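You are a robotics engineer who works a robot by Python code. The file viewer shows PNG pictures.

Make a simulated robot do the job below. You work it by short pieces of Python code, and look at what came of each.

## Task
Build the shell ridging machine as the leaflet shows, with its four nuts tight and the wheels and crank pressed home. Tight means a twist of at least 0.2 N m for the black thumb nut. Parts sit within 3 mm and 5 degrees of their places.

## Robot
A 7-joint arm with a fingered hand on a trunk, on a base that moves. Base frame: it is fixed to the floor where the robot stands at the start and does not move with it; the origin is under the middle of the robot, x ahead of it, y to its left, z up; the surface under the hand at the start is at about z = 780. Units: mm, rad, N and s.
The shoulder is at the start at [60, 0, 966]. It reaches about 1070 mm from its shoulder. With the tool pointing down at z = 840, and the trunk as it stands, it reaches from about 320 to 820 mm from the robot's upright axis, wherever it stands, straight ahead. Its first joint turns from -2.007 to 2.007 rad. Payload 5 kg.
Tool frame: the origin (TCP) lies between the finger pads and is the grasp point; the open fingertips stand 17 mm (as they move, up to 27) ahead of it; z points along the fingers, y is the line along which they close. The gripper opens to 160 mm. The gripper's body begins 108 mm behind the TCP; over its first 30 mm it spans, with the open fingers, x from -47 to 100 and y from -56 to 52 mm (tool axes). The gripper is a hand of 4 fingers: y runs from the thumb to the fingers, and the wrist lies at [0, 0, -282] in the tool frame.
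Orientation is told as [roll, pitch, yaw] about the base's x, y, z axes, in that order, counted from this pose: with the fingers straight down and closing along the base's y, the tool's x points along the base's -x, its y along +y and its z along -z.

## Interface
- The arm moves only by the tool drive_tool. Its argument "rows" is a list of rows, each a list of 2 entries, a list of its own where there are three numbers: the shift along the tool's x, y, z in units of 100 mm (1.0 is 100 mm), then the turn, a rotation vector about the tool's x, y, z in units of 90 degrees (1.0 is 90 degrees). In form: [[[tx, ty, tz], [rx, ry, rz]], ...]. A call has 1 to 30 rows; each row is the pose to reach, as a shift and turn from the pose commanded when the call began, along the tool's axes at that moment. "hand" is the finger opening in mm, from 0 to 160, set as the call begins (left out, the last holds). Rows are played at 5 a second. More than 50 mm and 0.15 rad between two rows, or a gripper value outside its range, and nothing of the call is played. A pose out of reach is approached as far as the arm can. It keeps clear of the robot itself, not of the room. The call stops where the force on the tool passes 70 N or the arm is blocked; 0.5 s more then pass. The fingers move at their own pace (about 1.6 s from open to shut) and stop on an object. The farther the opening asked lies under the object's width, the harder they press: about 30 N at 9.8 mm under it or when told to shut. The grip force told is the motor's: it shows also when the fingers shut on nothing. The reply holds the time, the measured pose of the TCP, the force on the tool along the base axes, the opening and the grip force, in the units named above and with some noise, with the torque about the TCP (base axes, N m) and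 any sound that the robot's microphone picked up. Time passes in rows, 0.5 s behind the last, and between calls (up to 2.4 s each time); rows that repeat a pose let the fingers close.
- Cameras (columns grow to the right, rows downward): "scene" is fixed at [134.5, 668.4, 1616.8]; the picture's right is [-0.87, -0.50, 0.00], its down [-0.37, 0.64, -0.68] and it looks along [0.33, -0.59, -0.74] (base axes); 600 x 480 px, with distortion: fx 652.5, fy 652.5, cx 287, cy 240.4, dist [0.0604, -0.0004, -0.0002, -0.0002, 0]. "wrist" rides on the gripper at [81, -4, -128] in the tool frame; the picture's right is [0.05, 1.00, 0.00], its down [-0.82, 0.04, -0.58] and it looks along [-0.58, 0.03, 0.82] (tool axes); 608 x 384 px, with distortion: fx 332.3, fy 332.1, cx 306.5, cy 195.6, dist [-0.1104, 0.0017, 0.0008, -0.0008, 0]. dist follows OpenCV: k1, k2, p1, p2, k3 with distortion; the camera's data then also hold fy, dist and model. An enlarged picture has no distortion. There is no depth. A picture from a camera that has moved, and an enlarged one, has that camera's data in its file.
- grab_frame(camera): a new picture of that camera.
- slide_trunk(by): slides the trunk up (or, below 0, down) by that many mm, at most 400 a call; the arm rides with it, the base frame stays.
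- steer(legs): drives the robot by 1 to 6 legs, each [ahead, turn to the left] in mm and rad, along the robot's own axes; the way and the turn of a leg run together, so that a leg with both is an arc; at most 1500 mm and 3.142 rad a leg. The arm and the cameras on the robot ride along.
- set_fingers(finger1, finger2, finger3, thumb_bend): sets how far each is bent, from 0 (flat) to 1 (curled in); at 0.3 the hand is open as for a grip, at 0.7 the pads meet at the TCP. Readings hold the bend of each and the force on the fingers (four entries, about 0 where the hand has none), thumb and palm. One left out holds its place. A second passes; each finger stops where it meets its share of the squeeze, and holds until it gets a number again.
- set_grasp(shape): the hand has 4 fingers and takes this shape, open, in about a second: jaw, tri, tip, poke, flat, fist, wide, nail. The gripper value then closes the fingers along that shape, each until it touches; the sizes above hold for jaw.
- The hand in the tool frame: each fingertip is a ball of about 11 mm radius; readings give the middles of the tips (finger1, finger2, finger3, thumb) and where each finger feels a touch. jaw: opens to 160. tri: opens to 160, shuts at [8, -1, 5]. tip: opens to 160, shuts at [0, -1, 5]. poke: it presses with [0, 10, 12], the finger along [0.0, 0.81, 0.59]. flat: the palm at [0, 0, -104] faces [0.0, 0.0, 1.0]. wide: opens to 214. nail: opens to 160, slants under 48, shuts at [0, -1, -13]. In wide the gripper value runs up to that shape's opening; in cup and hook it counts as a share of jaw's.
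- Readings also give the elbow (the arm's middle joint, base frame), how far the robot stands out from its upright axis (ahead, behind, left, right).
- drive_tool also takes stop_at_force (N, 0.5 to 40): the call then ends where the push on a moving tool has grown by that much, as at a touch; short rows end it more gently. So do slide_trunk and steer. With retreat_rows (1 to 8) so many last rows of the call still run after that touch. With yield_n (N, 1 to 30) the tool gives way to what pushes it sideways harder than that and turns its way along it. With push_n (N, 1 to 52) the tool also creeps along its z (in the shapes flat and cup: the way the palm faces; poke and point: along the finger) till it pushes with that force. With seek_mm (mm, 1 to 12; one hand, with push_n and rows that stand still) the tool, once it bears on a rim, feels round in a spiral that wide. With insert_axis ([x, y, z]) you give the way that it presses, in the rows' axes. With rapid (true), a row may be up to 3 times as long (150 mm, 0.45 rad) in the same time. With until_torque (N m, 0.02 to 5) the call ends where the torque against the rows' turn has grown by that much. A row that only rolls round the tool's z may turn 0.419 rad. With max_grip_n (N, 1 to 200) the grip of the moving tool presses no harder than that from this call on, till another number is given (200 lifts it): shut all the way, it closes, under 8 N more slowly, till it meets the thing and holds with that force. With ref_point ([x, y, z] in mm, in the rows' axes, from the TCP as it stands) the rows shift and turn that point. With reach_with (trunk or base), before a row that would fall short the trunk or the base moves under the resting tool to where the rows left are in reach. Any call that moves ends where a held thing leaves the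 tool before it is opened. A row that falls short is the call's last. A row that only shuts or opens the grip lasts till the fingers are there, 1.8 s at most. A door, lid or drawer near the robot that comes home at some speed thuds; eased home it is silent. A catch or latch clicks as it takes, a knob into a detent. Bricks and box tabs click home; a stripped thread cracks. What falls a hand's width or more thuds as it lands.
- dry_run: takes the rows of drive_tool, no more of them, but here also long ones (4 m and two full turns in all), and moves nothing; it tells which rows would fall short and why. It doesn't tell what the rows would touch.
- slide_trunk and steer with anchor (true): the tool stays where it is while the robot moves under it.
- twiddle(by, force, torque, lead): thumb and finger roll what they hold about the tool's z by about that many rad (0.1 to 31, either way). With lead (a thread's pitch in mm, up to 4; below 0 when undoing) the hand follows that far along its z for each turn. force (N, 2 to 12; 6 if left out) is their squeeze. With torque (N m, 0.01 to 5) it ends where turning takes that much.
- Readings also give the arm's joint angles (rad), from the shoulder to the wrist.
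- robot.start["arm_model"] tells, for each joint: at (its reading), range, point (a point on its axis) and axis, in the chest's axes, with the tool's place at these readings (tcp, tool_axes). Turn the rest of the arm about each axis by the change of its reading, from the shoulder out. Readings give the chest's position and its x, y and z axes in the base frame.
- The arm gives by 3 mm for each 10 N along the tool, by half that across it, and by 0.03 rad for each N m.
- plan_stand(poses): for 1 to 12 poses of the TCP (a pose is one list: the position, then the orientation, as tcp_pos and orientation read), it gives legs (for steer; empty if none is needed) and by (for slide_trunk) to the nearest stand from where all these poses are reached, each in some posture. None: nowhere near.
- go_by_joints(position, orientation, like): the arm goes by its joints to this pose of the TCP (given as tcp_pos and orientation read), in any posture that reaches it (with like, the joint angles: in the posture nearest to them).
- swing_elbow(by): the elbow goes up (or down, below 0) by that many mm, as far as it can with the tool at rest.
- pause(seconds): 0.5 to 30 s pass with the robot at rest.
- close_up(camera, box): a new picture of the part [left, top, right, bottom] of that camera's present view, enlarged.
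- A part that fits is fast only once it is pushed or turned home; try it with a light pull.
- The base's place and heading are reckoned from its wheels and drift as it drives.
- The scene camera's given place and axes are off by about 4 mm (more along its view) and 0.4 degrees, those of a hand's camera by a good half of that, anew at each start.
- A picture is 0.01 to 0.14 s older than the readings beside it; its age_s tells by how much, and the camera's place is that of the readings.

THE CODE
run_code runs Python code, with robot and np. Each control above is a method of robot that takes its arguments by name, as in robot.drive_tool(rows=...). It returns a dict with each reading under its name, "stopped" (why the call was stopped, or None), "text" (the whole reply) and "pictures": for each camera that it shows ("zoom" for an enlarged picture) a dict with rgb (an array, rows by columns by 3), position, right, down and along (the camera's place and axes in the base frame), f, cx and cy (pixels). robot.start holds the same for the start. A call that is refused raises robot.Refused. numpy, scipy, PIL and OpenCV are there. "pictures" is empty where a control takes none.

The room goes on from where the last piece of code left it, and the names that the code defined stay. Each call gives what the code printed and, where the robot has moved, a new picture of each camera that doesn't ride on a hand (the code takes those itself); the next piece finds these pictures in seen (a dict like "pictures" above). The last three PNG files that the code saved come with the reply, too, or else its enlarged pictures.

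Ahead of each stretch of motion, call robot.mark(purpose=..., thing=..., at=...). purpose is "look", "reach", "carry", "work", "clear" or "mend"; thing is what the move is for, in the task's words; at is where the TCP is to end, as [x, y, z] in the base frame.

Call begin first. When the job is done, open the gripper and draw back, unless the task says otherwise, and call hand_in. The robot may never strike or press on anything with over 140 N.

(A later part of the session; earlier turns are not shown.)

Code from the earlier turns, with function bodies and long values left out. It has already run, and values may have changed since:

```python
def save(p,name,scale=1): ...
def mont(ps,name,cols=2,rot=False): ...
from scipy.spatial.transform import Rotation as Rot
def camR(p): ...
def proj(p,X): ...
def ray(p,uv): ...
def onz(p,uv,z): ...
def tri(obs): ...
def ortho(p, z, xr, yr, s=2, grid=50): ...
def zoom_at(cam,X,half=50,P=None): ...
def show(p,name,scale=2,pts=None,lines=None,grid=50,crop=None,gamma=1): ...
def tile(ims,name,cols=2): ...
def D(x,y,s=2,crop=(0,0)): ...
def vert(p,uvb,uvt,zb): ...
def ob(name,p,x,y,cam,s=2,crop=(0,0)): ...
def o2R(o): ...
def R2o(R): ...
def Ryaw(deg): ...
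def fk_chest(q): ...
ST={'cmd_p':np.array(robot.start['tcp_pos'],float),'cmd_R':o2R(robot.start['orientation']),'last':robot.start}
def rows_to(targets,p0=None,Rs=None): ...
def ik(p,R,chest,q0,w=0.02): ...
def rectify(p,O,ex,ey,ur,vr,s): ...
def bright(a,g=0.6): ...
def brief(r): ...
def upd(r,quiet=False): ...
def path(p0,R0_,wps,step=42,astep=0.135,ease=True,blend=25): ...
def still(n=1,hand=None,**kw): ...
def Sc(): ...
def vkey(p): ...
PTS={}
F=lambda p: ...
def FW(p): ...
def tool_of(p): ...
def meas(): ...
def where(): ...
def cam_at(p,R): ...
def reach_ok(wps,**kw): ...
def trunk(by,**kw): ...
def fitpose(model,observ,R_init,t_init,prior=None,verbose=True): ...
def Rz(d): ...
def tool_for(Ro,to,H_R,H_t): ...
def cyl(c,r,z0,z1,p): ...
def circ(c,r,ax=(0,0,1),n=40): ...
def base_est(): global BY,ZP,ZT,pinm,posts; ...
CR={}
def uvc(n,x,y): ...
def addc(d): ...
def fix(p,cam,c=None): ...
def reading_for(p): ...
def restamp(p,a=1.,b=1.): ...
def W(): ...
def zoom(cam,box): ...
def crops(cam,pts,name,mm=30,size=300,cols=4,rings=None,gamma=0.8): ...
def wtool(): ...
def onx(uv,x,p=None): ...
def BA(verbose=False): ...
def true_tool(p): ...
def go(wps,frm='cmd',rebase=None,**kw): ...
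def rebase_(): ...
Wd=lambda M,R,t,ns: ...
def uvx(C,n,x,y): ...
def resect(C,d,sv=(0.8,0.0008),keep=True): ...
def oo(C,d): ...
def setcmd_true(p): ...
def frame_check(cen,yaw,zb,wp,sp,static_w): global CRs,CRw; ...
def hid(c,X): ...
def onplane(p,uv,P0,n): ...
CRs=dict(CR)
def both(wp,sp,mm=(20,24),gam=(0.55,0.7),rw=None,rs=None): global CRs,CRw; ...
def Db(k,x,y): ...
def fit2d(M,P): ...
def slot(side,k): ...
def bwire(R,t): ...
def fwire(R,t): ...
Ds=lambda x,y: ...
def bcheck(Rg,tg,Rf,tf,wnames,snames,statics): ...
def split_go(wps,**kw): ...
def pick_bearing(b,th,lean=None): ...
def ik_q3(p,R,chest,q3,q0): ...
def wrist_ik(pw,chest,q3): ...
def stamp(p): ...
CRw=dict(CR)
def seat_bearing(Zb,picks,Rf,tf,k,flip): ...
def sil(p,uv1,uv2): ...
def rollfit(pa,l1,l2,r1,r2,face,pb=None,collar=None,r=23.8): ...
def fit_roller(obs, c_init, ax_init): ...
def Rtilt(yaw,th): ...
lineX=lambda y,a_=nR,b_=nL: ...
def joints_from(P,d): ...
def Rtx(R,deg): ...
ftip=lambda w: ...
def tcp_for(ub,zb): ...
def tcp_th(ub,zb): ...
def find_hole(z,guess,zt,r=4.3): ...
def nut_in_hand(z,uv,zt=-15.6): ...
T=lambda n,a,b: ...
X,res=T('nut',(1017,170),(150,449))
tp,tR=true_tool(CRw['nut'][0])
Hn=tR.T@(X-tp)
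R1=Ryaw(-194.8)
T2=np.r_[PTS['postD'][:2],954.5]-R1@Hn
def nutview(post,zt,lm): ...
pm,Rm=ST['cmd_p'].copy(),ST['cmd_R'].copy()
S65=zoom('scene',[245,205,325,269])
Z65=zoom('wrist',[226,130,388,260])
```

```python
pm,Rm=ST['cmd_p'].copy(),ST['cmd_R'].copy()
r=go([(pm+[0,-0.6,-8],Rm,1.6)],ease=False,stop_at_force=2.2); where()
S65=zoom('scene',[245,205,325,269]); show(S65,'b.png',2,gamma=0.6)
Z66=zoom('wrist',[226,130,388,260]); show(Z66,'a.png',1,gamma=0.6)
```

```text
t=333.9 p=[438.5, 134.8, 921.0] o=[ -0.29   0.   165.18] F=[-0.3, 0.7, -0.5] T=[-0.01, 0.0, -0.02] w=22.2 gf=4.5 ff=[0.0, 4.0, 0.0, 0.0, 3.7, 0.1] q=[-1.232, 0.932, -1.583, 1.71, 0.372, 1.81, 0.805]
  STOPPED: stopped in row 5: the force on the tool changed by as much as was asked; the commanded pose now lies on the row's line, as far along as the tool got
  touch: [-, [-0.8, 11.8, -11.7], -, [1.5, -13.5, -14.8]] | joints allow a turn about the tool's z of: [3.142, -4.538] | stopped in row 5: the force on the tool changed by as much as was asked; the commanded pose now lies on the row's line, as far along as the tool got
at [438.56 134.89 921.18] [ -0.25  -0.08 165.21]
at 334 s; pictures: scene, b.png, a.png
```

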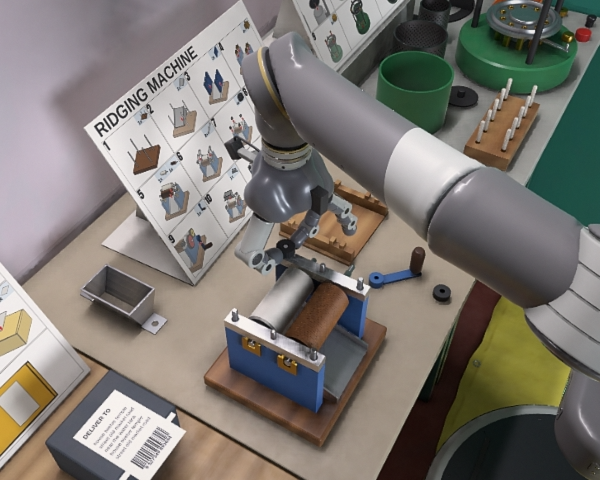

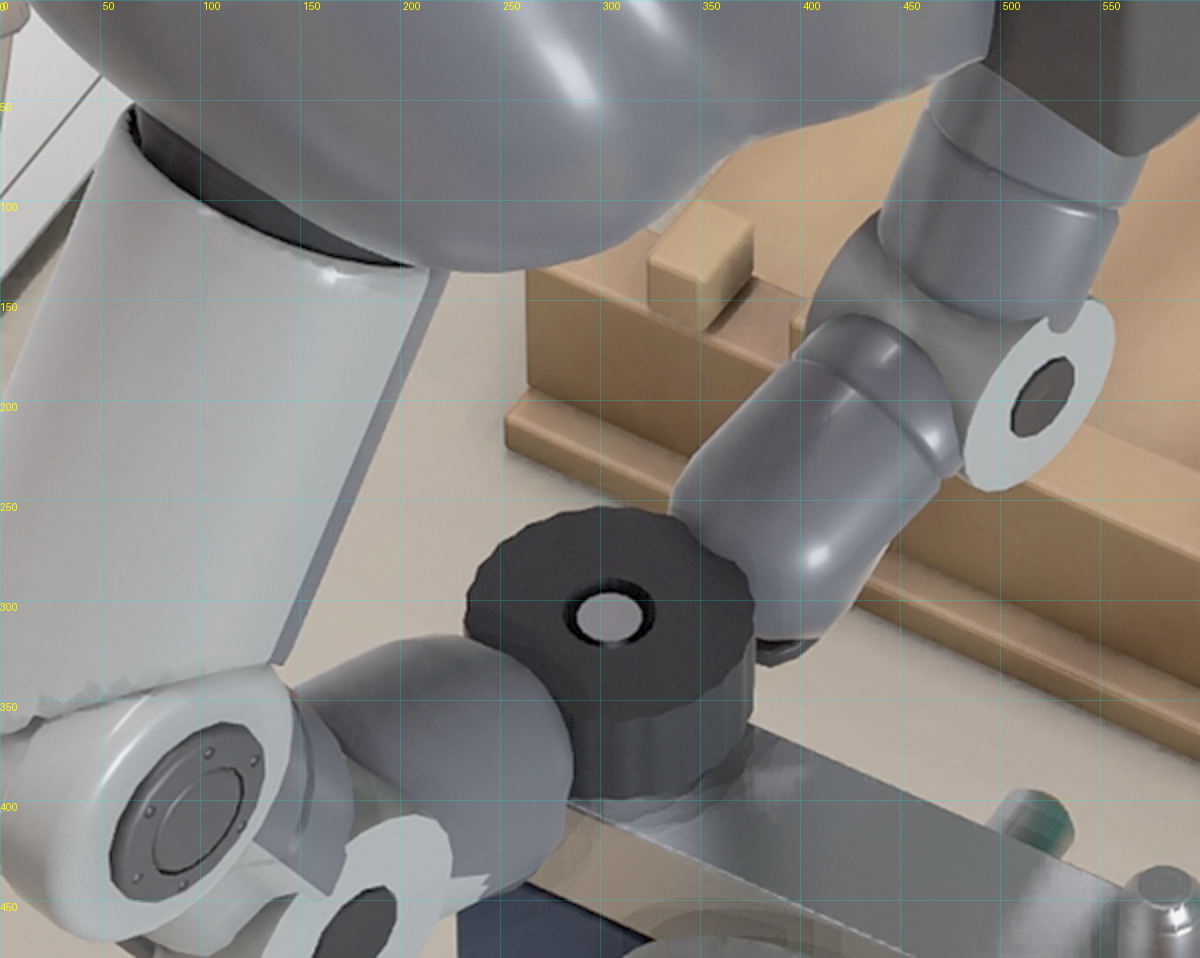

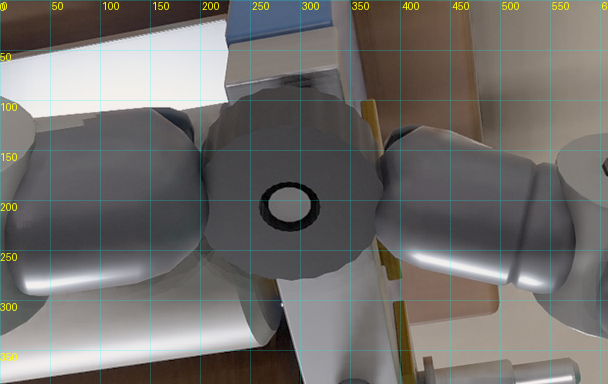

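```python
robot.mark(purpose='work',thing='nut',at=[438.5,134.8,917.0])
pm,Rm=ST['cmd_p'].copy(),ST['cmd_R'].copy()
r=go([(pm+[0,0,-1.2],Rm,2)],ease=False,hand=21,max_grip_n=30)
r=upd(robot.twiddle(by=26,force=6,torque=0.1,lead=1.25)); print(r['text']); rebase_()
S67=zoom('scene',[245,205,325,269]); show(S67,'b.png',2,gamma=0.6)
Z67=zoom('wrist',[226,130,388,260]); show(Z67,'a.png',1,gamma=0.6)
```

```text
t=334.6 p=[438.5, 134.8, 920.9] o=[ -0.29   0.   165.18] F=[-0.1, -0.8, 0.8] T=[-0.02, 0.01, -0.02] w=22.0 gf=4.2 ff=[0.0, 3.7, 0.0, 0.0, 3.5, 0.0] q=[-1.232, 0.932, -1.583, 1.71, 0.372, 1.81, 0.805]
  touch: [-, [-0.4, 12.5, -12.2], -, [1.3, -13.9, -15.3]] | joints allow a turn about the tool's z of: [3.142, -4.538]
t=399.2 p=[434.2, 136.9, 927.0] o=[ -0.74   1.03 120.38] F=[0.3, -0.8, 0.2] T=[0.03, -0.01, 0.05] w=30.4 gf=0.0 ff=[0.0, 0.0, 0.0, 0.1, 0.1, 0.1] q=[-1.096, 0.473, -1.066, 1.728, 0.033, 1.403, 2.126]
  mean force: [-0.01, 0.02, 0.12] | fingers rolled: 13.212 | strokes: 8
time_s: 399.2
tcp_pos: [434.2, 136.9, 927.0]
orientation: [-0.013, 0.018, 2.101]
force: [0.3, -0.8, 0.2]
mean force: [-0.01, 0.02, 0.12]
ft_torque: [0.03, -0.01, 0.05]
gripper_width: 30.4
gripper_force: 0.0
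shape: nail
bend: [0.02, 0.68, 0.02, 0.52]
finger forces: [0.0, 0.0, 0.0, 0.1, 0.1, 0.1]
fingertips: [[30.0, 124.5, -15.0], [0.0, 25.3, -12.0], [-29.5, 124.3, -14.5], [-0.4, -27.7, -13.8]]
joint angles: [-1.096, 0.473, -1.066, 1.728, 0.033, 1.403, 2.126]
elbow: [51.5, 158.4, 1308.8]
trunk travel left (down, up): [-585.0, 405.0]
robot x, y, heading: [-128.1, 1.5, -0.002]
stands out: [651.0, 302.0, 345.0, 345.0]
chest position: [-128.9, 1.3, 978.1]
chest axes: [[1.0, -0.0011, -0.0001], [0.0011, 1.0, -0.0001], [0.0001, 0.0001, 1.0]]
fingers rolled: 13.212
strokes: 8
at 399 s; pictures: scene, b.png, a.png
```

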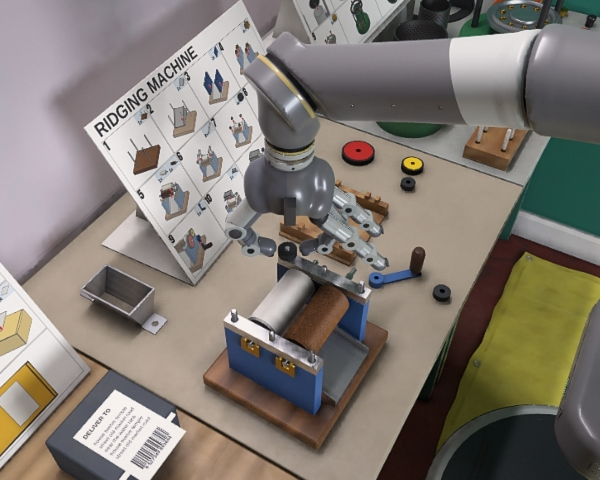

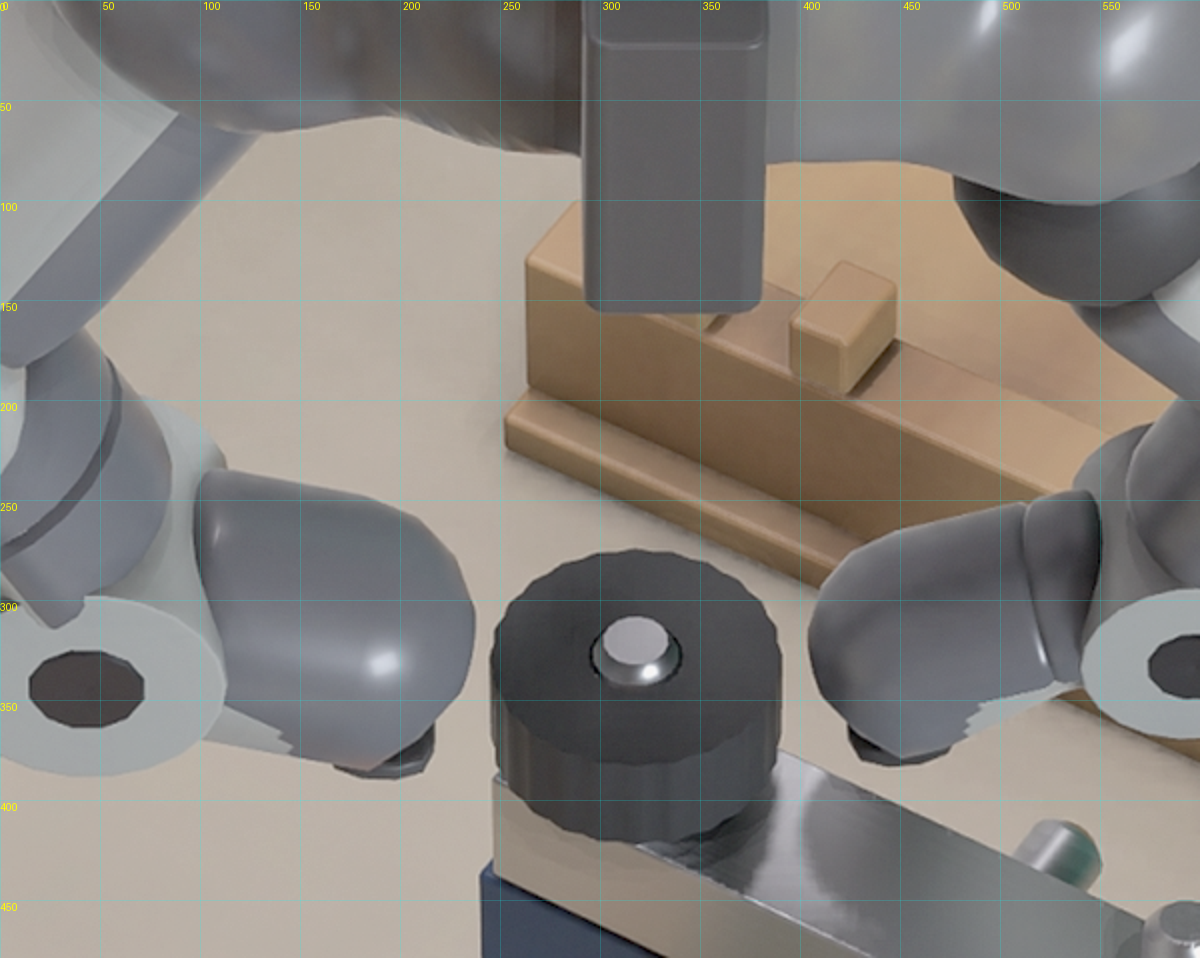

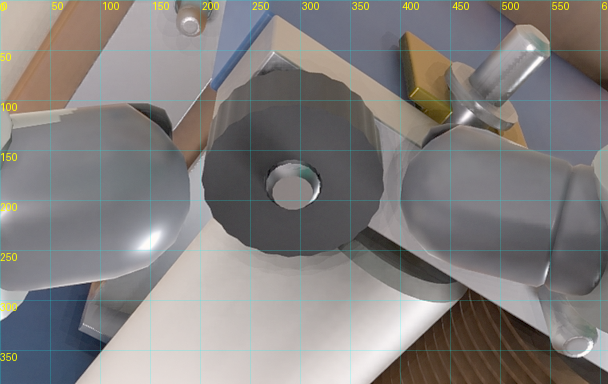

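```python
S68=zoom('scene',[195,225,395,385]); show(S68,'a.png',2,gamma=0.8)
W68=W(); show(W68,'b.png',2,gamma=0.8)
crops('scene',{k:PTS[k] for k in ['postA','postB','postC','postD']},'c.png',mm=40)
CRp=dict(CR)
```

```text
at 399 s; pictures: a.png, b.png, c.png
```

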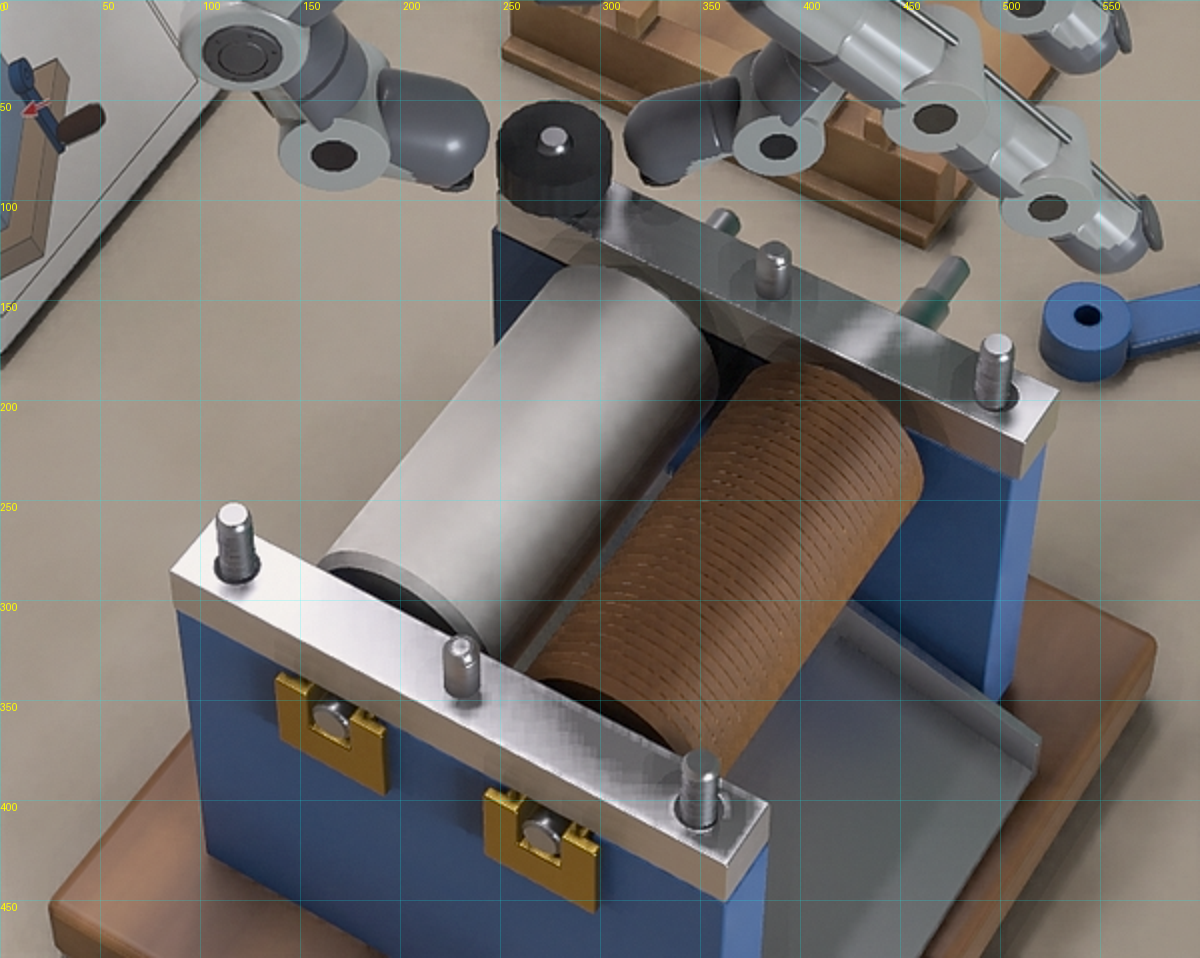

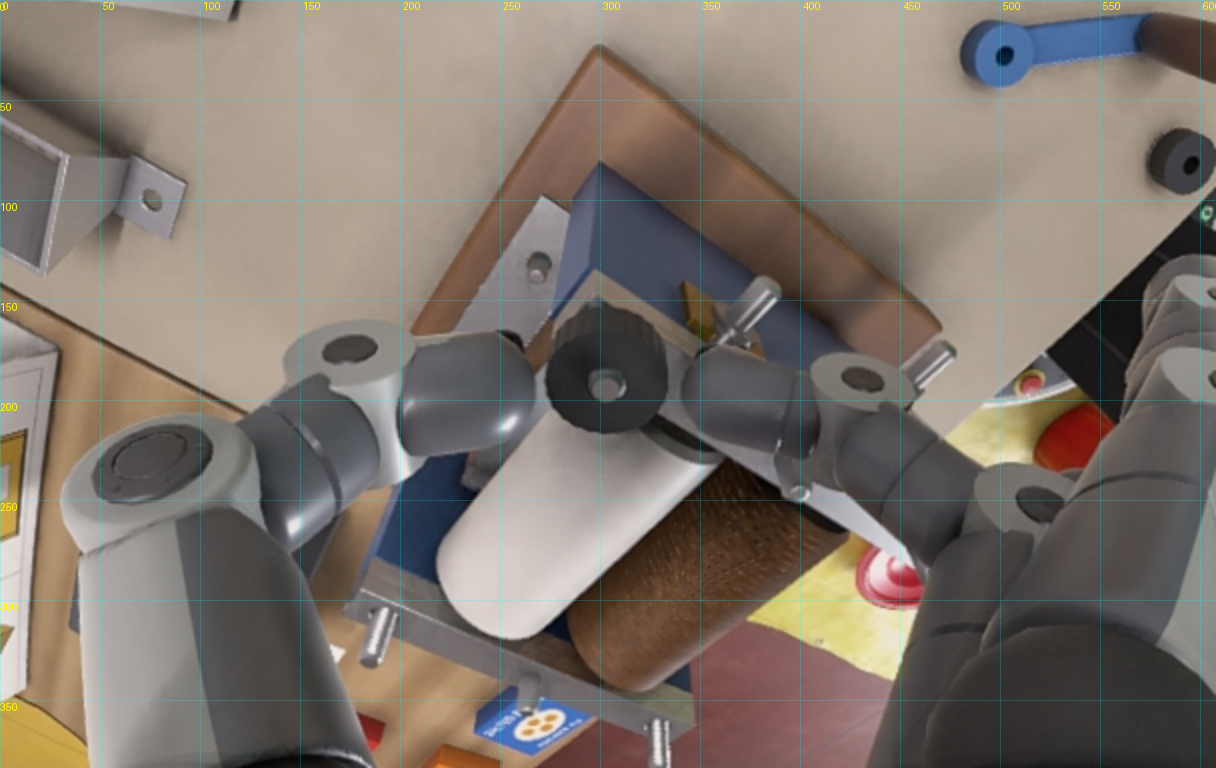

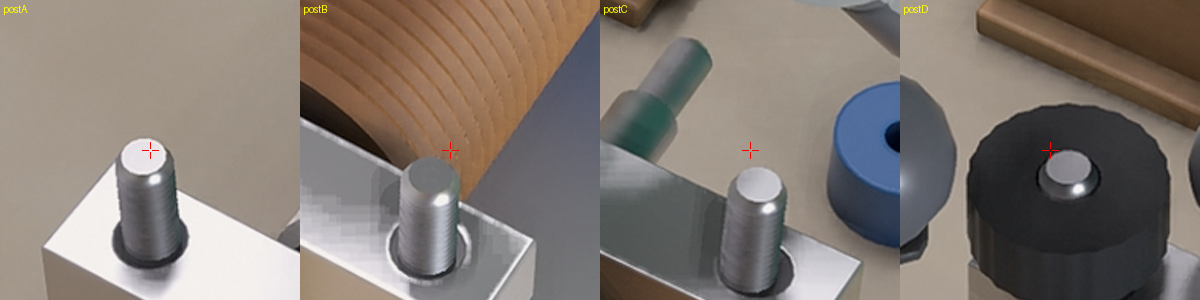

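```python
MK=['postA','postB','postC','postD','pinR','pin2']
PT0={k:PTS[k].copy() for k in MK}
def refit(C,d):
    P={n:onz(F(C[n][0]),uvx(C,n,*xy),PT0[n][2]) for n,xy in d.items()}
    t,th,err=fit2d(PT0,P); global MR,Mt
    MR=Rz(th); Mt=np.r_[t,0]
    for k in PT0: PTS[k]=MR@PT0[k]+Mt
    print('turn',th,'err',err,'centre shift',MR@np.array([382.6,200.4,0])+Mt-[382.6,200.4,0]); return th
refit(CRp,{'postA':(144,157),'postB':(430,175),'postC':(758,185),'postD':(1069,167)})
print({k:PTS[k] for k in MK})
ps=F(S67); 
def height_on(p,uv,xy):
    v=ray(p,uv); o=p['position']; t=((np.asarray(xy)[:2]-o[:2])@v[:2])/(v[:2]@v[:2]); X=o+t*v; return X
print(height_on(ps,D(636,640),PTS['postD']),height_on(ps,D(636,657),PTS['postD']))
where()
both({k:PTS[k] for k in ['postA','postB','postD','pin2']},{'postD':PTS['postD']},mm=(20,34))
```

```text
turn -1.7256525424090343 err 0.15806800559761314 centre shift [-1.66  3.12  0.  ]
{'postA': array([442.08, 264.51, 938.62]), 'postB': array([326.24, 270.17, 938.43]), 'postC': array([319.86, 142.57, 938.67]), 'postD': array([435.66, 136.74, 938.68]), 'pinR': array([377.32, 139.3 , 934.55]), 'pin2': array([445.51, 175.29, 820.65])}
[435.63 136.72 938.69] [435.63 136.72 936.33]
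at [434.3  137.37 927.01] [ -0.66   0.99 120.42]
at 399 s; pictures: c.png
```

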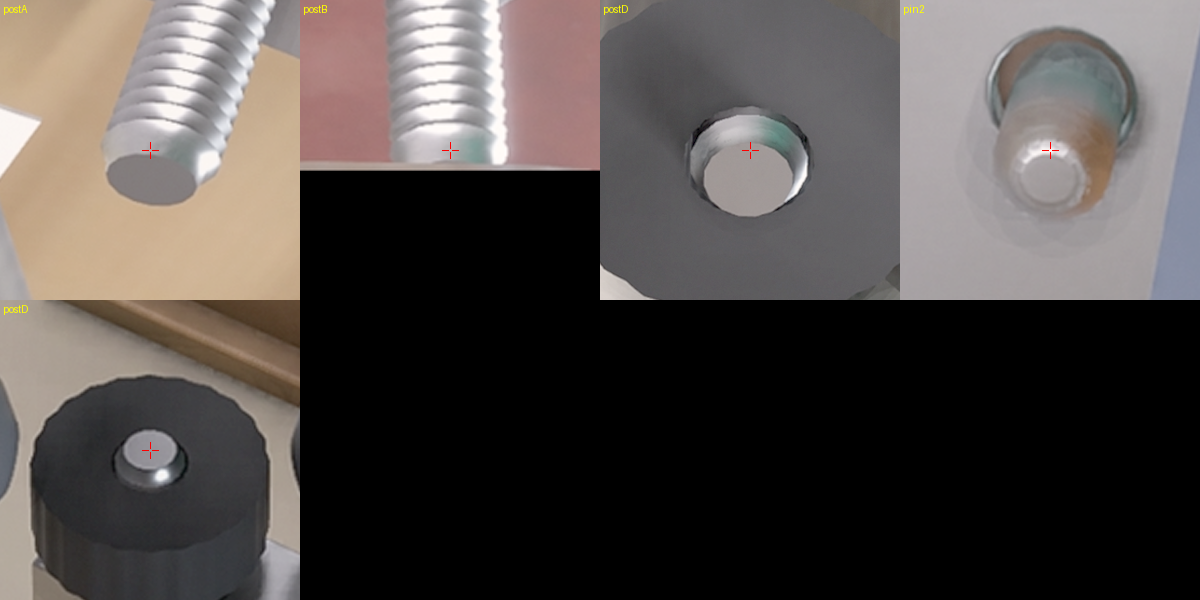

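```python
resect(CRw,{'postA':(152,179),'postD':(748,179),'pin2':(1048,174)},keep=False)
setcmd_true(CRw['postD'][0]); print(ST['cmd_p'],np.degrees(R2o(ST['cmd_R'])))
pD=PTS['postD']
robot.mark(purpose='work',thing='nut',at=[pD[0],pD[1],917.3])
r=go([(np.r_[pD[:2],922.5],Ryaw(-232),3)],ease=False,hand=35,quiet=True)
def roll(deg,dz=0,pre=0,n=None,**kw):
    """pure roll about the tool's z (deg>0: clockwise from above), after pre still rows"""
    a=np.radians(deg); n=n or int(np.ceil(abs(a)/0.41))
    rows=[[[0,0,0],[0,0,0]]]*pre+[[[0,0,0],[0,0,float(a*(i+1)/n/(np.pi/2))]] for i in range(n)]
    r=robot.drive_tool(rows=rows,**kw); upd(r)
    if r['stopped']: rebase_()
    else: ST['cmd_R']=ST['cmd_R']@Rot.from_rotvec([0,0,a]).as_matrix()
    return r
r=roll(-112)
r=go([(np.r_[pD[:2],919.3],Ryaw(-120),3)],ease=False,hold=1)
both({k:PTS[k] for k in ['postD','postC','pin2','pinR']},{'postD':PTS['postD']},mm=(40,50))
```

```text
view [ 0.03 -1.77  0.12] [ 0.    0.   -0.02] res [-0.18 -0.1   0.12 -0.16  0.09  0.16]
[435.06 136.19 925.92] [ -0.65   0.99 120.4 ]
t=401.6 p=[436.6, 137.4, 922.0] o=[  -0.17   -0.17 -119.52] F=[-0.7, 0.3, 0.1] T=[0.02, 0.0, 0.0] w=33.6 gf=0.0 ff=[0.0, 0.1, 0.1, 0.1, 0.0, 0.1] q=[-0.707, 0.34, -0.543, 1.712, -0.192, 1.351, 0.244]
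  joints allow a turn about the tool's z of: [4.363, -3.491]
t=402.4 p=[436.7, 137.1, 920.0] o=[  -0.29    0.   -119.98] F=[0.5, -1.3, 1.9] T=[0.01, 0.05, 0.05] w=34.1 gf=0.0 ff=[0.0, 0.0, 0.0, 0.1, 2.5, 0.1] q=[-0.705, 0.342, -0.543, 1.716, -0.185, 1.346, 0.246]
  touch: [-, -, -, [1.7, -31.3, -2.2]] | joints allow a turn about the tool's z of: [4.363, -3.491]
at 402 s; pictures: scene, c.png
```

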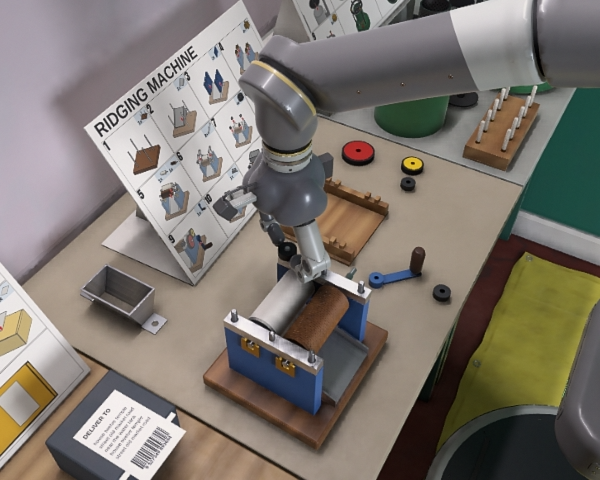

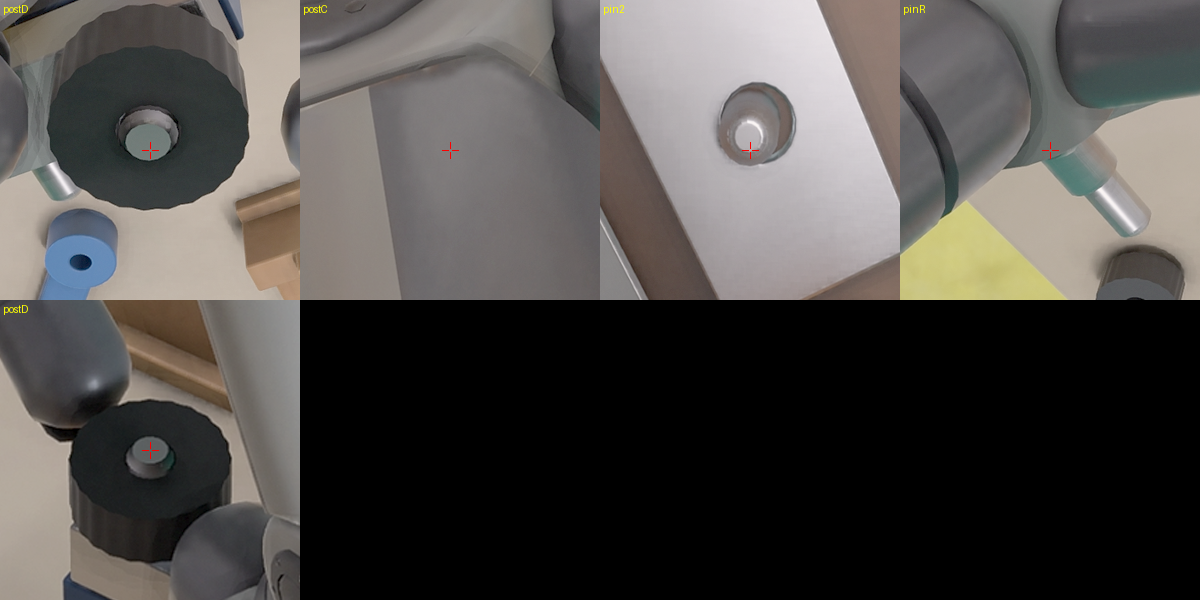

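```python
resect(CRw,{'postD':(149,142),'pin2':(748,135)},keep=False)
tp,tR=true_tool(CRw['postD'][0]); print(tp,pD,'cmd',ST['cmd_p'])
d=np.r_[(pD-tp)[:2],0]
r=go([(ST['cmd_p']+d+[0,0,2.2],ST['cmd_R'],3)],ease=False)
r=roll(112,pre=2,hand=20,max_grip_n=8,until_torque=0.12)
print(r['text'].split('\n')[-1])
S69=zoom('scene',[245,205,325,269]); show(S69,'b.png',1.5,gamma=0.6)
Z69=zoom('wrist',[226,130,388,260]); show(Z69,'a.png',1,gamma=0.6)
```

```text
view [0.14 1.12 1.32] [ 0.03 -0.   -0.  ] res [-0.03 -0.1   0.04  0.16]
[436.   135.6  919.48] [435.66 136.74 938.68] cmd [435.66 136.74 919.3 ]
t=403.1 p=[435.2, 138.0, 921.5] o=[  -0.29    0.   -119.98] F=[0.1, 0.4, 0.0] T=[0.0, 0.04, 0.01] w=33.9 gf=0.0 ff=[0.0, 0.0, 0.0, 0.0, 0.0, 0.0] q=[-0.707, 0.34, -0.543, 1.714, -0.19, 1.349, 0.25]
  joints allow a turn about the tool's z of: [4.363, -3.491]
t=405.6 p=[434.6, 138.2, 919.9] o=[ -0.17   0.11 127.71] F=[0.4, -2.0, -0.3] T=[0.0, 0.01, 0.01] w=21.7 gf=5.0 ff=[0.0, 4.7, 0.1, 0.0, 4.1, 0.0] q=[-1.047, 0.466, -1.009, 1.721, 0.021, 1.407, 2.005]
  touch: [-, [-0.4, 11.4, -12.3], -, [-0.3, -12.4, -15.2]] | joints allow a turn about the tool's z of: [2.443, -5.411]
chest axes: [[1.0, -0.0011, 0.0], [0.0011, 1.0, -0.0001], [0.0, 0.0001, 1.0]]
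at 406 s; pictures: scene, b.png, a.png
```

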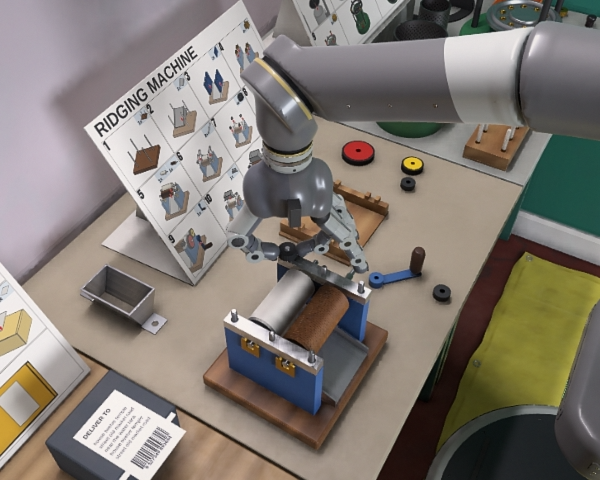

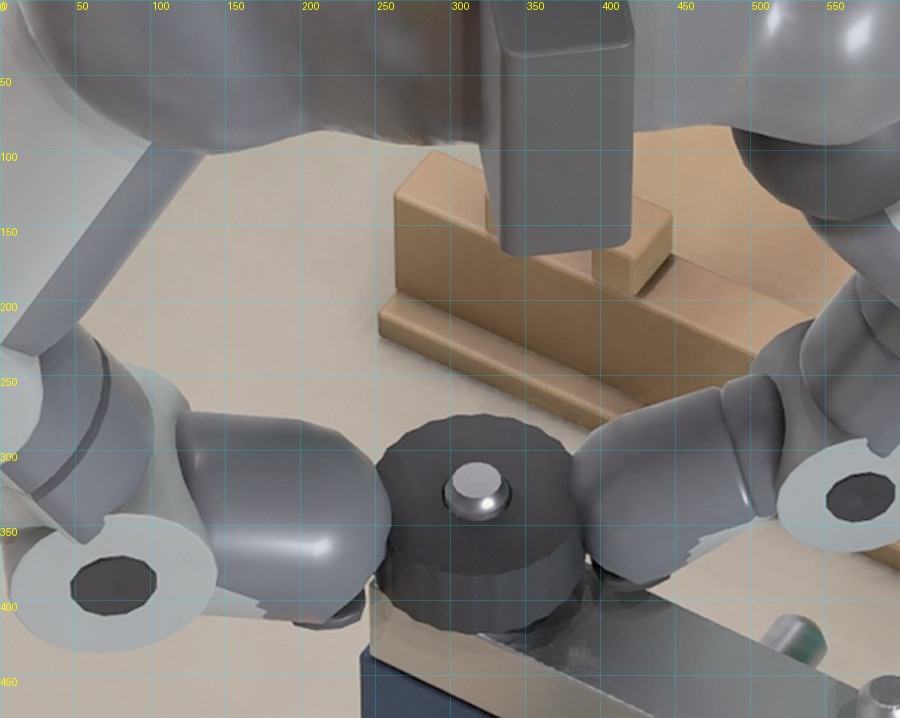

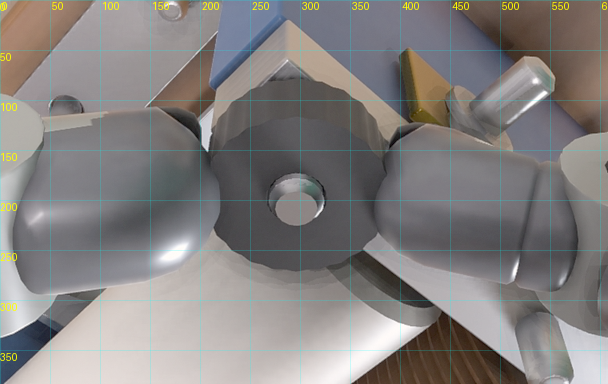

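```python
def strokes(n,span,tq=0.11,open_=33):
    for i in range(n):
        r=roll(-span,pre=1,hand=open_)
        if r['stopped']: return r
        r=roll(span,pre=2,hand=20,max_grip_n=8,until_torque=tq)
        if r['stopped']: return r
    return r
r=strokes(6,112)
S69=zoom('scene',[245,205,325,269]); show(S69,'b.png',1.5,gamma=0.6)
Z69=zoom('wrist',[226,130,388,260]); show(Z69,'a.png',1,gamma=0.6); where()
```

```text
t=408.1 p=[435.7, 138.4, 920.2] o=[  -0.06   -0.23 -119.75] F=[0.0, -0.3, 0.1] T=[0.02, 0.03, -0.02] w=32.9 gf=0.1 ff=[0.1, 0.0, 0.0, 0.1, 0.0, 0.0] q=[-0.707, 0.34, -0.538, 1.714, -0.194, 1.347, 0.255]
  joints allow a turn about the tool's z of: [4.363, -3.491]
t=410.8 p=[435.8, 136.7, 921.3] o=[  0.11   0.06 127.6 ] F=[-0.1, -2.2, 0.4] T=[-0.01, -0.01, 0.01] w=21.0 gf=3.9 ff=[0.0, 3.9, 0.0, 0.0, 2.7, 0.0] q=[-1.038, 0.461, -0.998, 1.717, 0.01, 1.41, 2.012]
  touch: [-, [0.5, 12.1, -11.3], -, [0.0, -13.0, -13.0]] | joints allow a turn about the tool's z of: [2.443, -5.411]
t=413.2 p=[435.9, 137.1, 921.5] o=[  -0.11   -0.06 -119.69] F=[0.0, -0.5, -0.6] T=[0.02, 0.03, 0.0] w=32.5 gf=0.1 ff=[0.1, 0.0, 0.0, 0.0, 0.0, 0.1] q=[-0.696, 0.34, -0.529, 1.71, -0.195, 1.351, 0.251]
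  joints allow a turn about the tool's z of: [4.363, -3.491]
t=415.7 p=[435.2, 136.7, 920.1] o=[  0.     0.06 127.48] F=[1.5, -1.7, 0.0] T=[0.04, 0.03, 0.06] w=21.7 gf=4.9 ff=[0.1, 4.4, 0.0, 0.1, 3.8, 0.0] q=[-1.037, 0.463, -0.997, 1.719, 0.014, 1.408, 2.012]
  touch: [-, [0.3, 11.7, -11.5], -, [-0.4, -13.1, -13.8]] | joints allow a turn about the tool's z of: [2.443, -5.411]
t=418.2 p=[435.3, 138.4, 922.1] o=[  -0.17   -0.17 -119.63] F=[0.6, 0.2, 0.6] T=[0.01, 0.05, 0.01] w=32.4 gf=0.0 ff=[0.1, 0.1, 0.1, 0.0, 0.0, 0.0] q=[-0.696, 0.339, -0.529, 1.712, -0.194, 1.351, 0.25]
  joints allow a turn about the tool's z of: [4.363, -3.491]
t=420.7 p=[434.4, 139.2, 920.6] o=[ -0.23  -0.29 127.54] F=[-1.0, -1.6, 0.5] T=[0.01, -0.01, 0.03] w=21.7 gf=5.9 ff=[0.0, 5.4, 0.0, 0.0, 2.9, 0.0] q=[-1.03, 0.457, -0.986, 1.721, 0.012, 1.403, 2.019]
  touch: [-, [1.2, 12.7, -12.3], -, [-1.5, -13.2, -13.6]] | joints allow a turn about the tool's z of: [2.443, -5.411]
t=423.2 p=[436.5, 139.1, 921.2] o=[  -0.06    0.   -119.63] F=[-0.3, -0.3, -0.4] T=[-0.02, 0.02, -0.02] w=32.3 gf=0.0 ff=[0.0, 0.1, 0.0, 0.0, 0.0, 0.0] q=[-0.693, 0.339, -0.52, 1.712, -0.197, 1.347, 0.255]
  joints allow a turn about the tool's z of: [4.363, -3.491]
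t=425.9 p=[435.9, 137.1, 921.4] o=[ -0.06  -0.17 127.77] F=[-0.5, -6.2, 0.4] T=[0.02, -0.06, 0.04] w=22.1 gf=6.5 ff=[0.1, 5.9, 0.0, 0.0, 2.6, 0.1] q=[-1.019, 0.454, -0.976, 1.714, 0.003, 1.41, 2.016]
  touch: [-, [1.1, 12.6, -12.4], -, [-1.0, -13.5, -13.3]] | joints allow a turn about the tool's z of: [2.443, -5.411]
t=429.2 p=[437.4, 137.7, 921.6] o=[   0.06    0.11 -119.92] F=[1.1, -0.2, 0.1] T=[-0.02, 0.02, 0.0] w=31.5 gf=0.0 ff=[0.0, 0.1, 0.0, 0.0, 0.0, 0.1] q=[-0.688, 0.333, -0.515, 1.714, -0.201, 1.344, 0.26]
  joints allow a turn about the tool's z of: [4.363, -3.491]
t=431.9 p=[435.7, 136.7, 921.5] o=[ -0.06  -0.17 127.6 ] F=[-2.1, -1.4, 0.6] T=[0.03, 0.01, 0.05] w=21.9 gf=7.1 ff=[0.0, 6.8, 0.0, 0.0, 4.4, 0.1] q=[-1.018, 0.45, -0.969, 1.716, 0.0, 1.407, 2.026]
  touch: [-, [0.6, 13.1, -12.0], -, [-0.8, -12.9, -12.7]] | joints allow a turn about the tool's z of: [2.443, -5.411]
t=434.4 p=[435.6, 139.5, 920.7] o=[   0.      0.   -119.81] F=[-0.3, -0.9, -0.1] T=[0.02, 0.01, 0.0] w=32.8 gf=0.1 ff=[0.0, 0.0, 0.1, 0.1, 0.1, 0.1] q=[-0.686, 0.332, -0.51, 1.719, -0.202, 1.342, 0.265]
  joints allow a turn about the tool's z of: [4.363, -3.491]
t=436.9 p=[435.6, 140.1, 920.5] o=[ -0.11   0.06 127.71] F=[-1.9, -2.0, 0.1] T=[0.07, -0.02, 0.07] w=22.5 gf=7.3 ff=[0.0, 5.7, 0.0, 0.0, 3.2, 0.0] q=[-1.021, 0.447, -0.969, 1.717, -0.003, 1.401, 2.032]
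  touch: [-, [1.1, 13.4, -12.2], -, [-1.1, -12.3, -13.3]] | joints allow a turn about the tool's z of: [2.443, -5.411]
at [435.53 139.9  920.74] [ -0.17  -0.01 127.76]
at 437 s; pictures: scene, b.png, a.png
```

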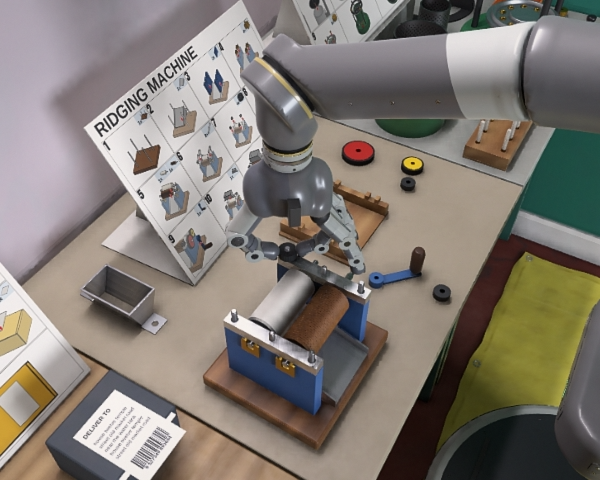

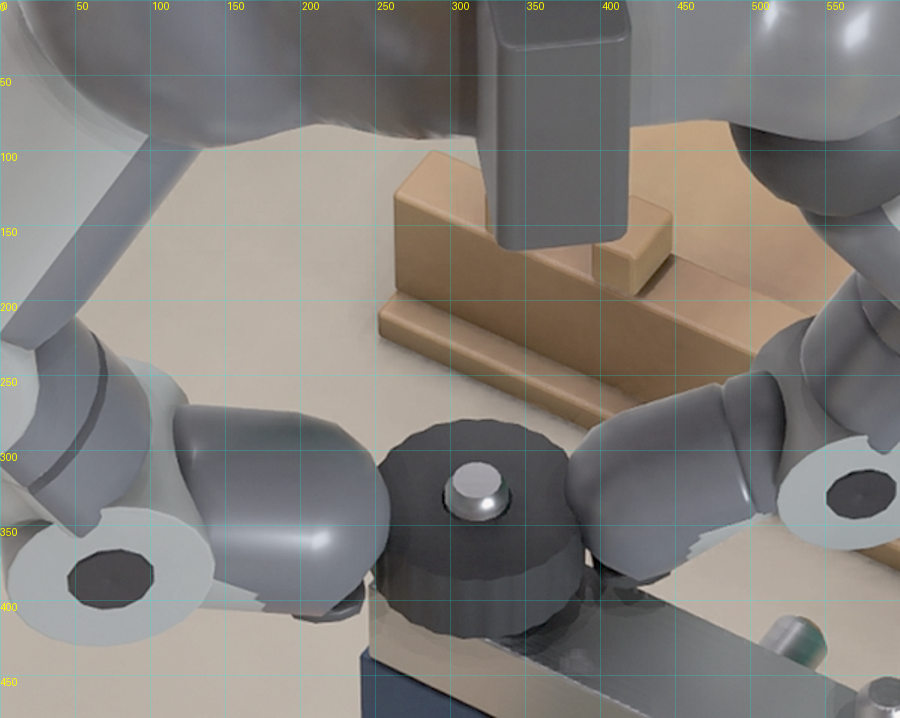

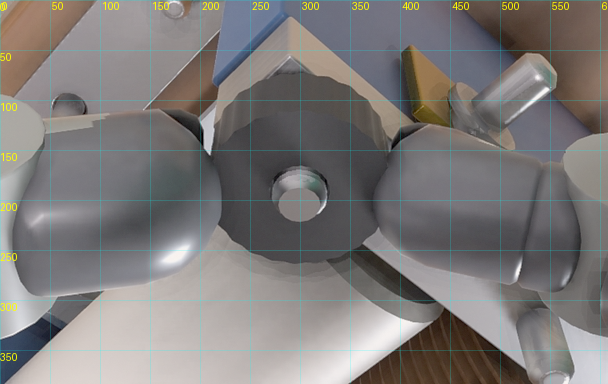

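```python
print(height_on(F(S69),D(476,497,1.5),PTS['postD']))
r=roll(-62,pre=1,hand=33)
r=go([(ST['cmd_p']+[0,-0.8,-2.2],ST['cmd_R'],3)],ease=False)
r=still(4,hand=8,max_grip_n=30); print(r['fingertips'])
T0=np.array(r['ft_torque'])
r=roll(50,n=10,until_torque=0.27); print(r['text'])
r=upd(robot.pause(seconds=0.5))
Z70=zoom('wrist',[226,130,388,260]); show(Z70,'a.png',1,gamma=0.6)
S70=zoom('scene',[245,205,325,269]); show(S70,'b.png',1.5,gamma=0.6)
```

```text
[435.73 136.78 935.52]
t=438.9 p=[435.7, 137.4, 920.4] o=[   0.23    0.06 -169.77] F=[-0.7, -0.3, 0.3] T=[-0.04, -0.02, 0.03] w=32.6 gf=0.1 ff=[0.1, 0.0, 0.0, 0.0, 0.0, 0.0] q=[-0.831, 0.367, -0.698, 1.716, -0.131, 1.356, 1.072]
  joints allow a turn about the tool's z of: [3.491, -4.363]
t=439.6 p=[436.2, 137.4, 918.8] o=[   0.06    0.   -170.34] F=[-0.5, -0.3, -0.1] T=[-0.01, -0.02, 0.0] w=32.6 gf=0.1 ff=[0.0, 0.1, 0.0, 0.0, 0.0, 0.0] q=[-0.833, 0.367, -0.7, 1.723, -0.127, 1.349, 1.079]
  joints allow a turn about the tool's z of: [3.491, -4.363]
t=442.0 p=[435.5, 136.3, 918.2] o=[   0.17    0.   -170.34] F=[-1.9, -0.2, -1.8] T=[-0.02, -0.03, 0.04] w=19.7 gf=30.4 ff=[0.0, 24.2, 0.0, 0.1, 24.3, 0.1] q=[-0.831, 0.367, -0.7, 1.724, -0.126, 1.347, 1.079]
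  mean force: [-0.84, -0.19, -0.16] | touch: [-, [0.0, 12.9, -12.8], -, [0.5, -13.4, -15.2]] | joints allow a turn about the tool's z of: [3.491, -4.363]
[[30.5, 103.0, 0.9], [-0.3, 19.9, -12.8], [-29.3, 95.1, 3.5], [0.7, -23.5, -15.2]]
t=443.8 p=[435.3, 136.5, 918.2] o=[  0.06   0.06 169.37] F=[-1.9, 0.5, 0.4] T=[-0.02, -0.02, 0.25] w=19.8 gf=30.1 ff=[0.0, 25.8, 0.0, 0.1, 25.8, 0.0] q=[-0.881, 0.386, -0.768, 1.723, -0.096, 1.358, 1.403]
  STOPPED: stopped in row 5: the torque grew by the amount asked; the commanded pose is now the measured one
  touch: [-, [-1.8, 13.2, -11.6], -, [1.4, -12.3, -14.8]] | joints allow a turn about the tool's z of: [3.142, -4.712] | stopped in row 5: the torque grew by the amount asked; the commanded pose is now the measured one
time_s: 443.8
tcp_pos: [435.3, 136.5, 918.2]
orientation: [0.001, 0.001, 2.956]
force: [-1.9, 0.5, 0.4]
ft_torque: [-0.02, -0.02, 0.25]
gripper_width: 19.8
gripper_force: 30.1
shape: nail
bend: [0.27, 0.71, 0.27, 0.55]
finger forces: [0.0, 25.8, 0.0, 0.1, 25.8, 0.0]
fingertips: [[29.9, 95.8, 4.0], [0.2, 19.9, -11.8], [-29.3, 95.1, 3.5], [0.7, -23.5, -15.2]]
touch: [-, [-1.8, 13.2, -11.6], -, [1.4, -12.3, -14.8]]
joint angles: [-0.881, 0.386, -0.768, 1.723, -0.096, 1.358, 1.403]
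elbow: [57.8, 114.6, 1322.8]
joints allow a turn about the tool's z of: [3.142, -4.712]
trunk travel left (down, up): [-585.0, 405.0]
robot x, y, heading: [-128.1, 1.5, -0.002]
stands out: [672.0, 302.0, 345.0, 345.0]
chest position: [-128.7, 0.2, 978.0]
chest axes: [[1.0, -0.0012, -0.0001], [0.0012, 1.0, -0.0002], [0.0001, 0.0002, 1.0]]
stopped in row 5: the torque grew by the amount asked; the commanded pose is now the measured one
t=444.3 p=[435.3, 136.6, 918.2] o=[  0.11   0.17 169.19] F=[-1.1, -0.3, 0.4] T=[-0.04, -0.03, 0.25] w=19.8 gf=29.8 ff=[0.1, 25.8, 0.0, 0.0, 25.8, 0.1] q=[-0.881, 0.386, -0.768, 1.723, -0.096, 1.358, 1.405]
  mean force: [-1.07, -0.37, -0.1] | touch: [-, [-1.7, 13.1, -12.2], -, [0.9, -13.3, -15.4]]
at 444 s; pictures: scene, a.png, b.png
```

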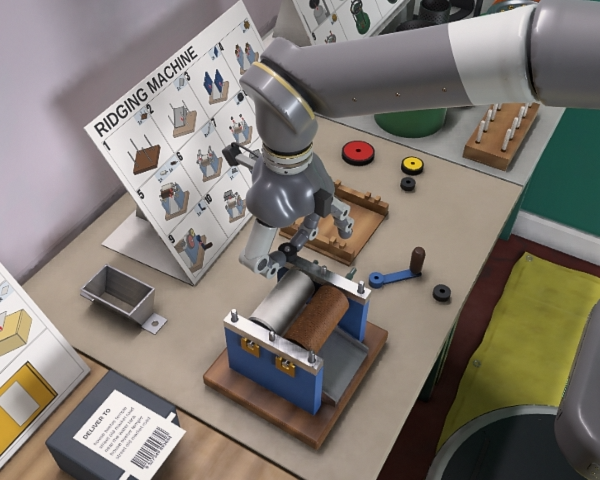

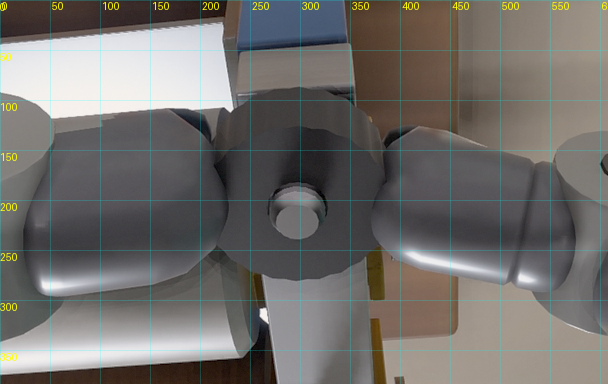

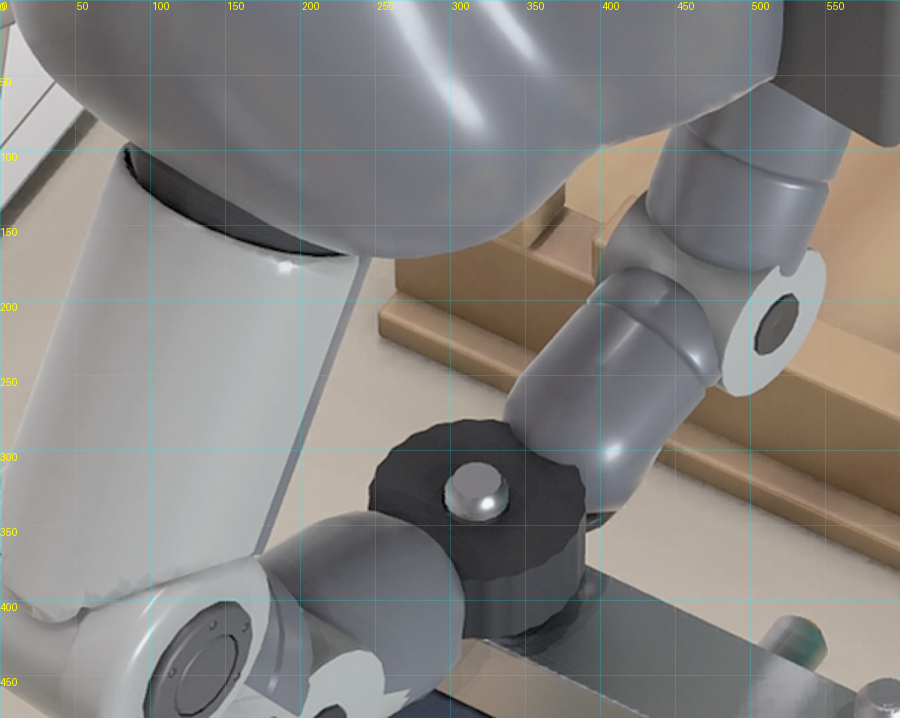

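```python
r=roll(6,n=3)
r=upd(robot.pause(seconds=0.5))
r=still(1,hand=36)
where()
```

```text
t=445.2 p=[435.3, 136.7, 918.2] o=[  0.06   0.11 163.29] F=[-0.8, -1.6, -0.1] T=[-0.06, -0.02, 0.4] w=19.5 gf=29.8 ff=[0.0, 28.4, 0.1, 0.0, 26.9, 0.0] q=[-0.897, 0.391, -0.789, 1.723, -0.084, 1.36, 1.499]
  touch: [-, [-1.8, 13.4, -12.8], -, [1.8, -12.9, -15.8]] | joints allow a turn about the tool's z of: [2.967, -4.712]
t=445.7 p=[435.3, 136.7, 918.1] o=[  0.06   0.11 163.29] F=[-0.9, -0.9, 0.8] T=[-0.04, -0.05, 0.37] w=19.5 gf=30.3 ff=[0.0, 28.2, 0.1, 0.0, 27.0, 0.0] q=[-0.897, 0.391, -0.789, 1.723, -0.084, 1.361, 1.497]
  mean force: [-1.09, -0.59, -0.24] | touch: [-, [-1.3, 12.6, -11.9], -, [1.1, -12.5, -14.5]]
t=447.5 p=[435.9, 138.1, 918.5] o=[ -0.11   0.06 162.43] F=[0.6, 0.2, 0.5] T=[0.0, 0.0, -0.01] w=36.5 gf=0.0 ff=[0.0, 0.0, 0.0, 0.0, 0.0, 0.0] q=[-0.899, 0.391, -0.792, 1.721, -0.084, 1.365, 1.508]
  mean force: [-0.27, -0.31, -0.51] | joints allow a turn about the tool's z of: [2.967, -4.887]
at [435.54 137.88 918.36] [ -0.06   0.02 162.58]
at 448 s; pictures: scene
```

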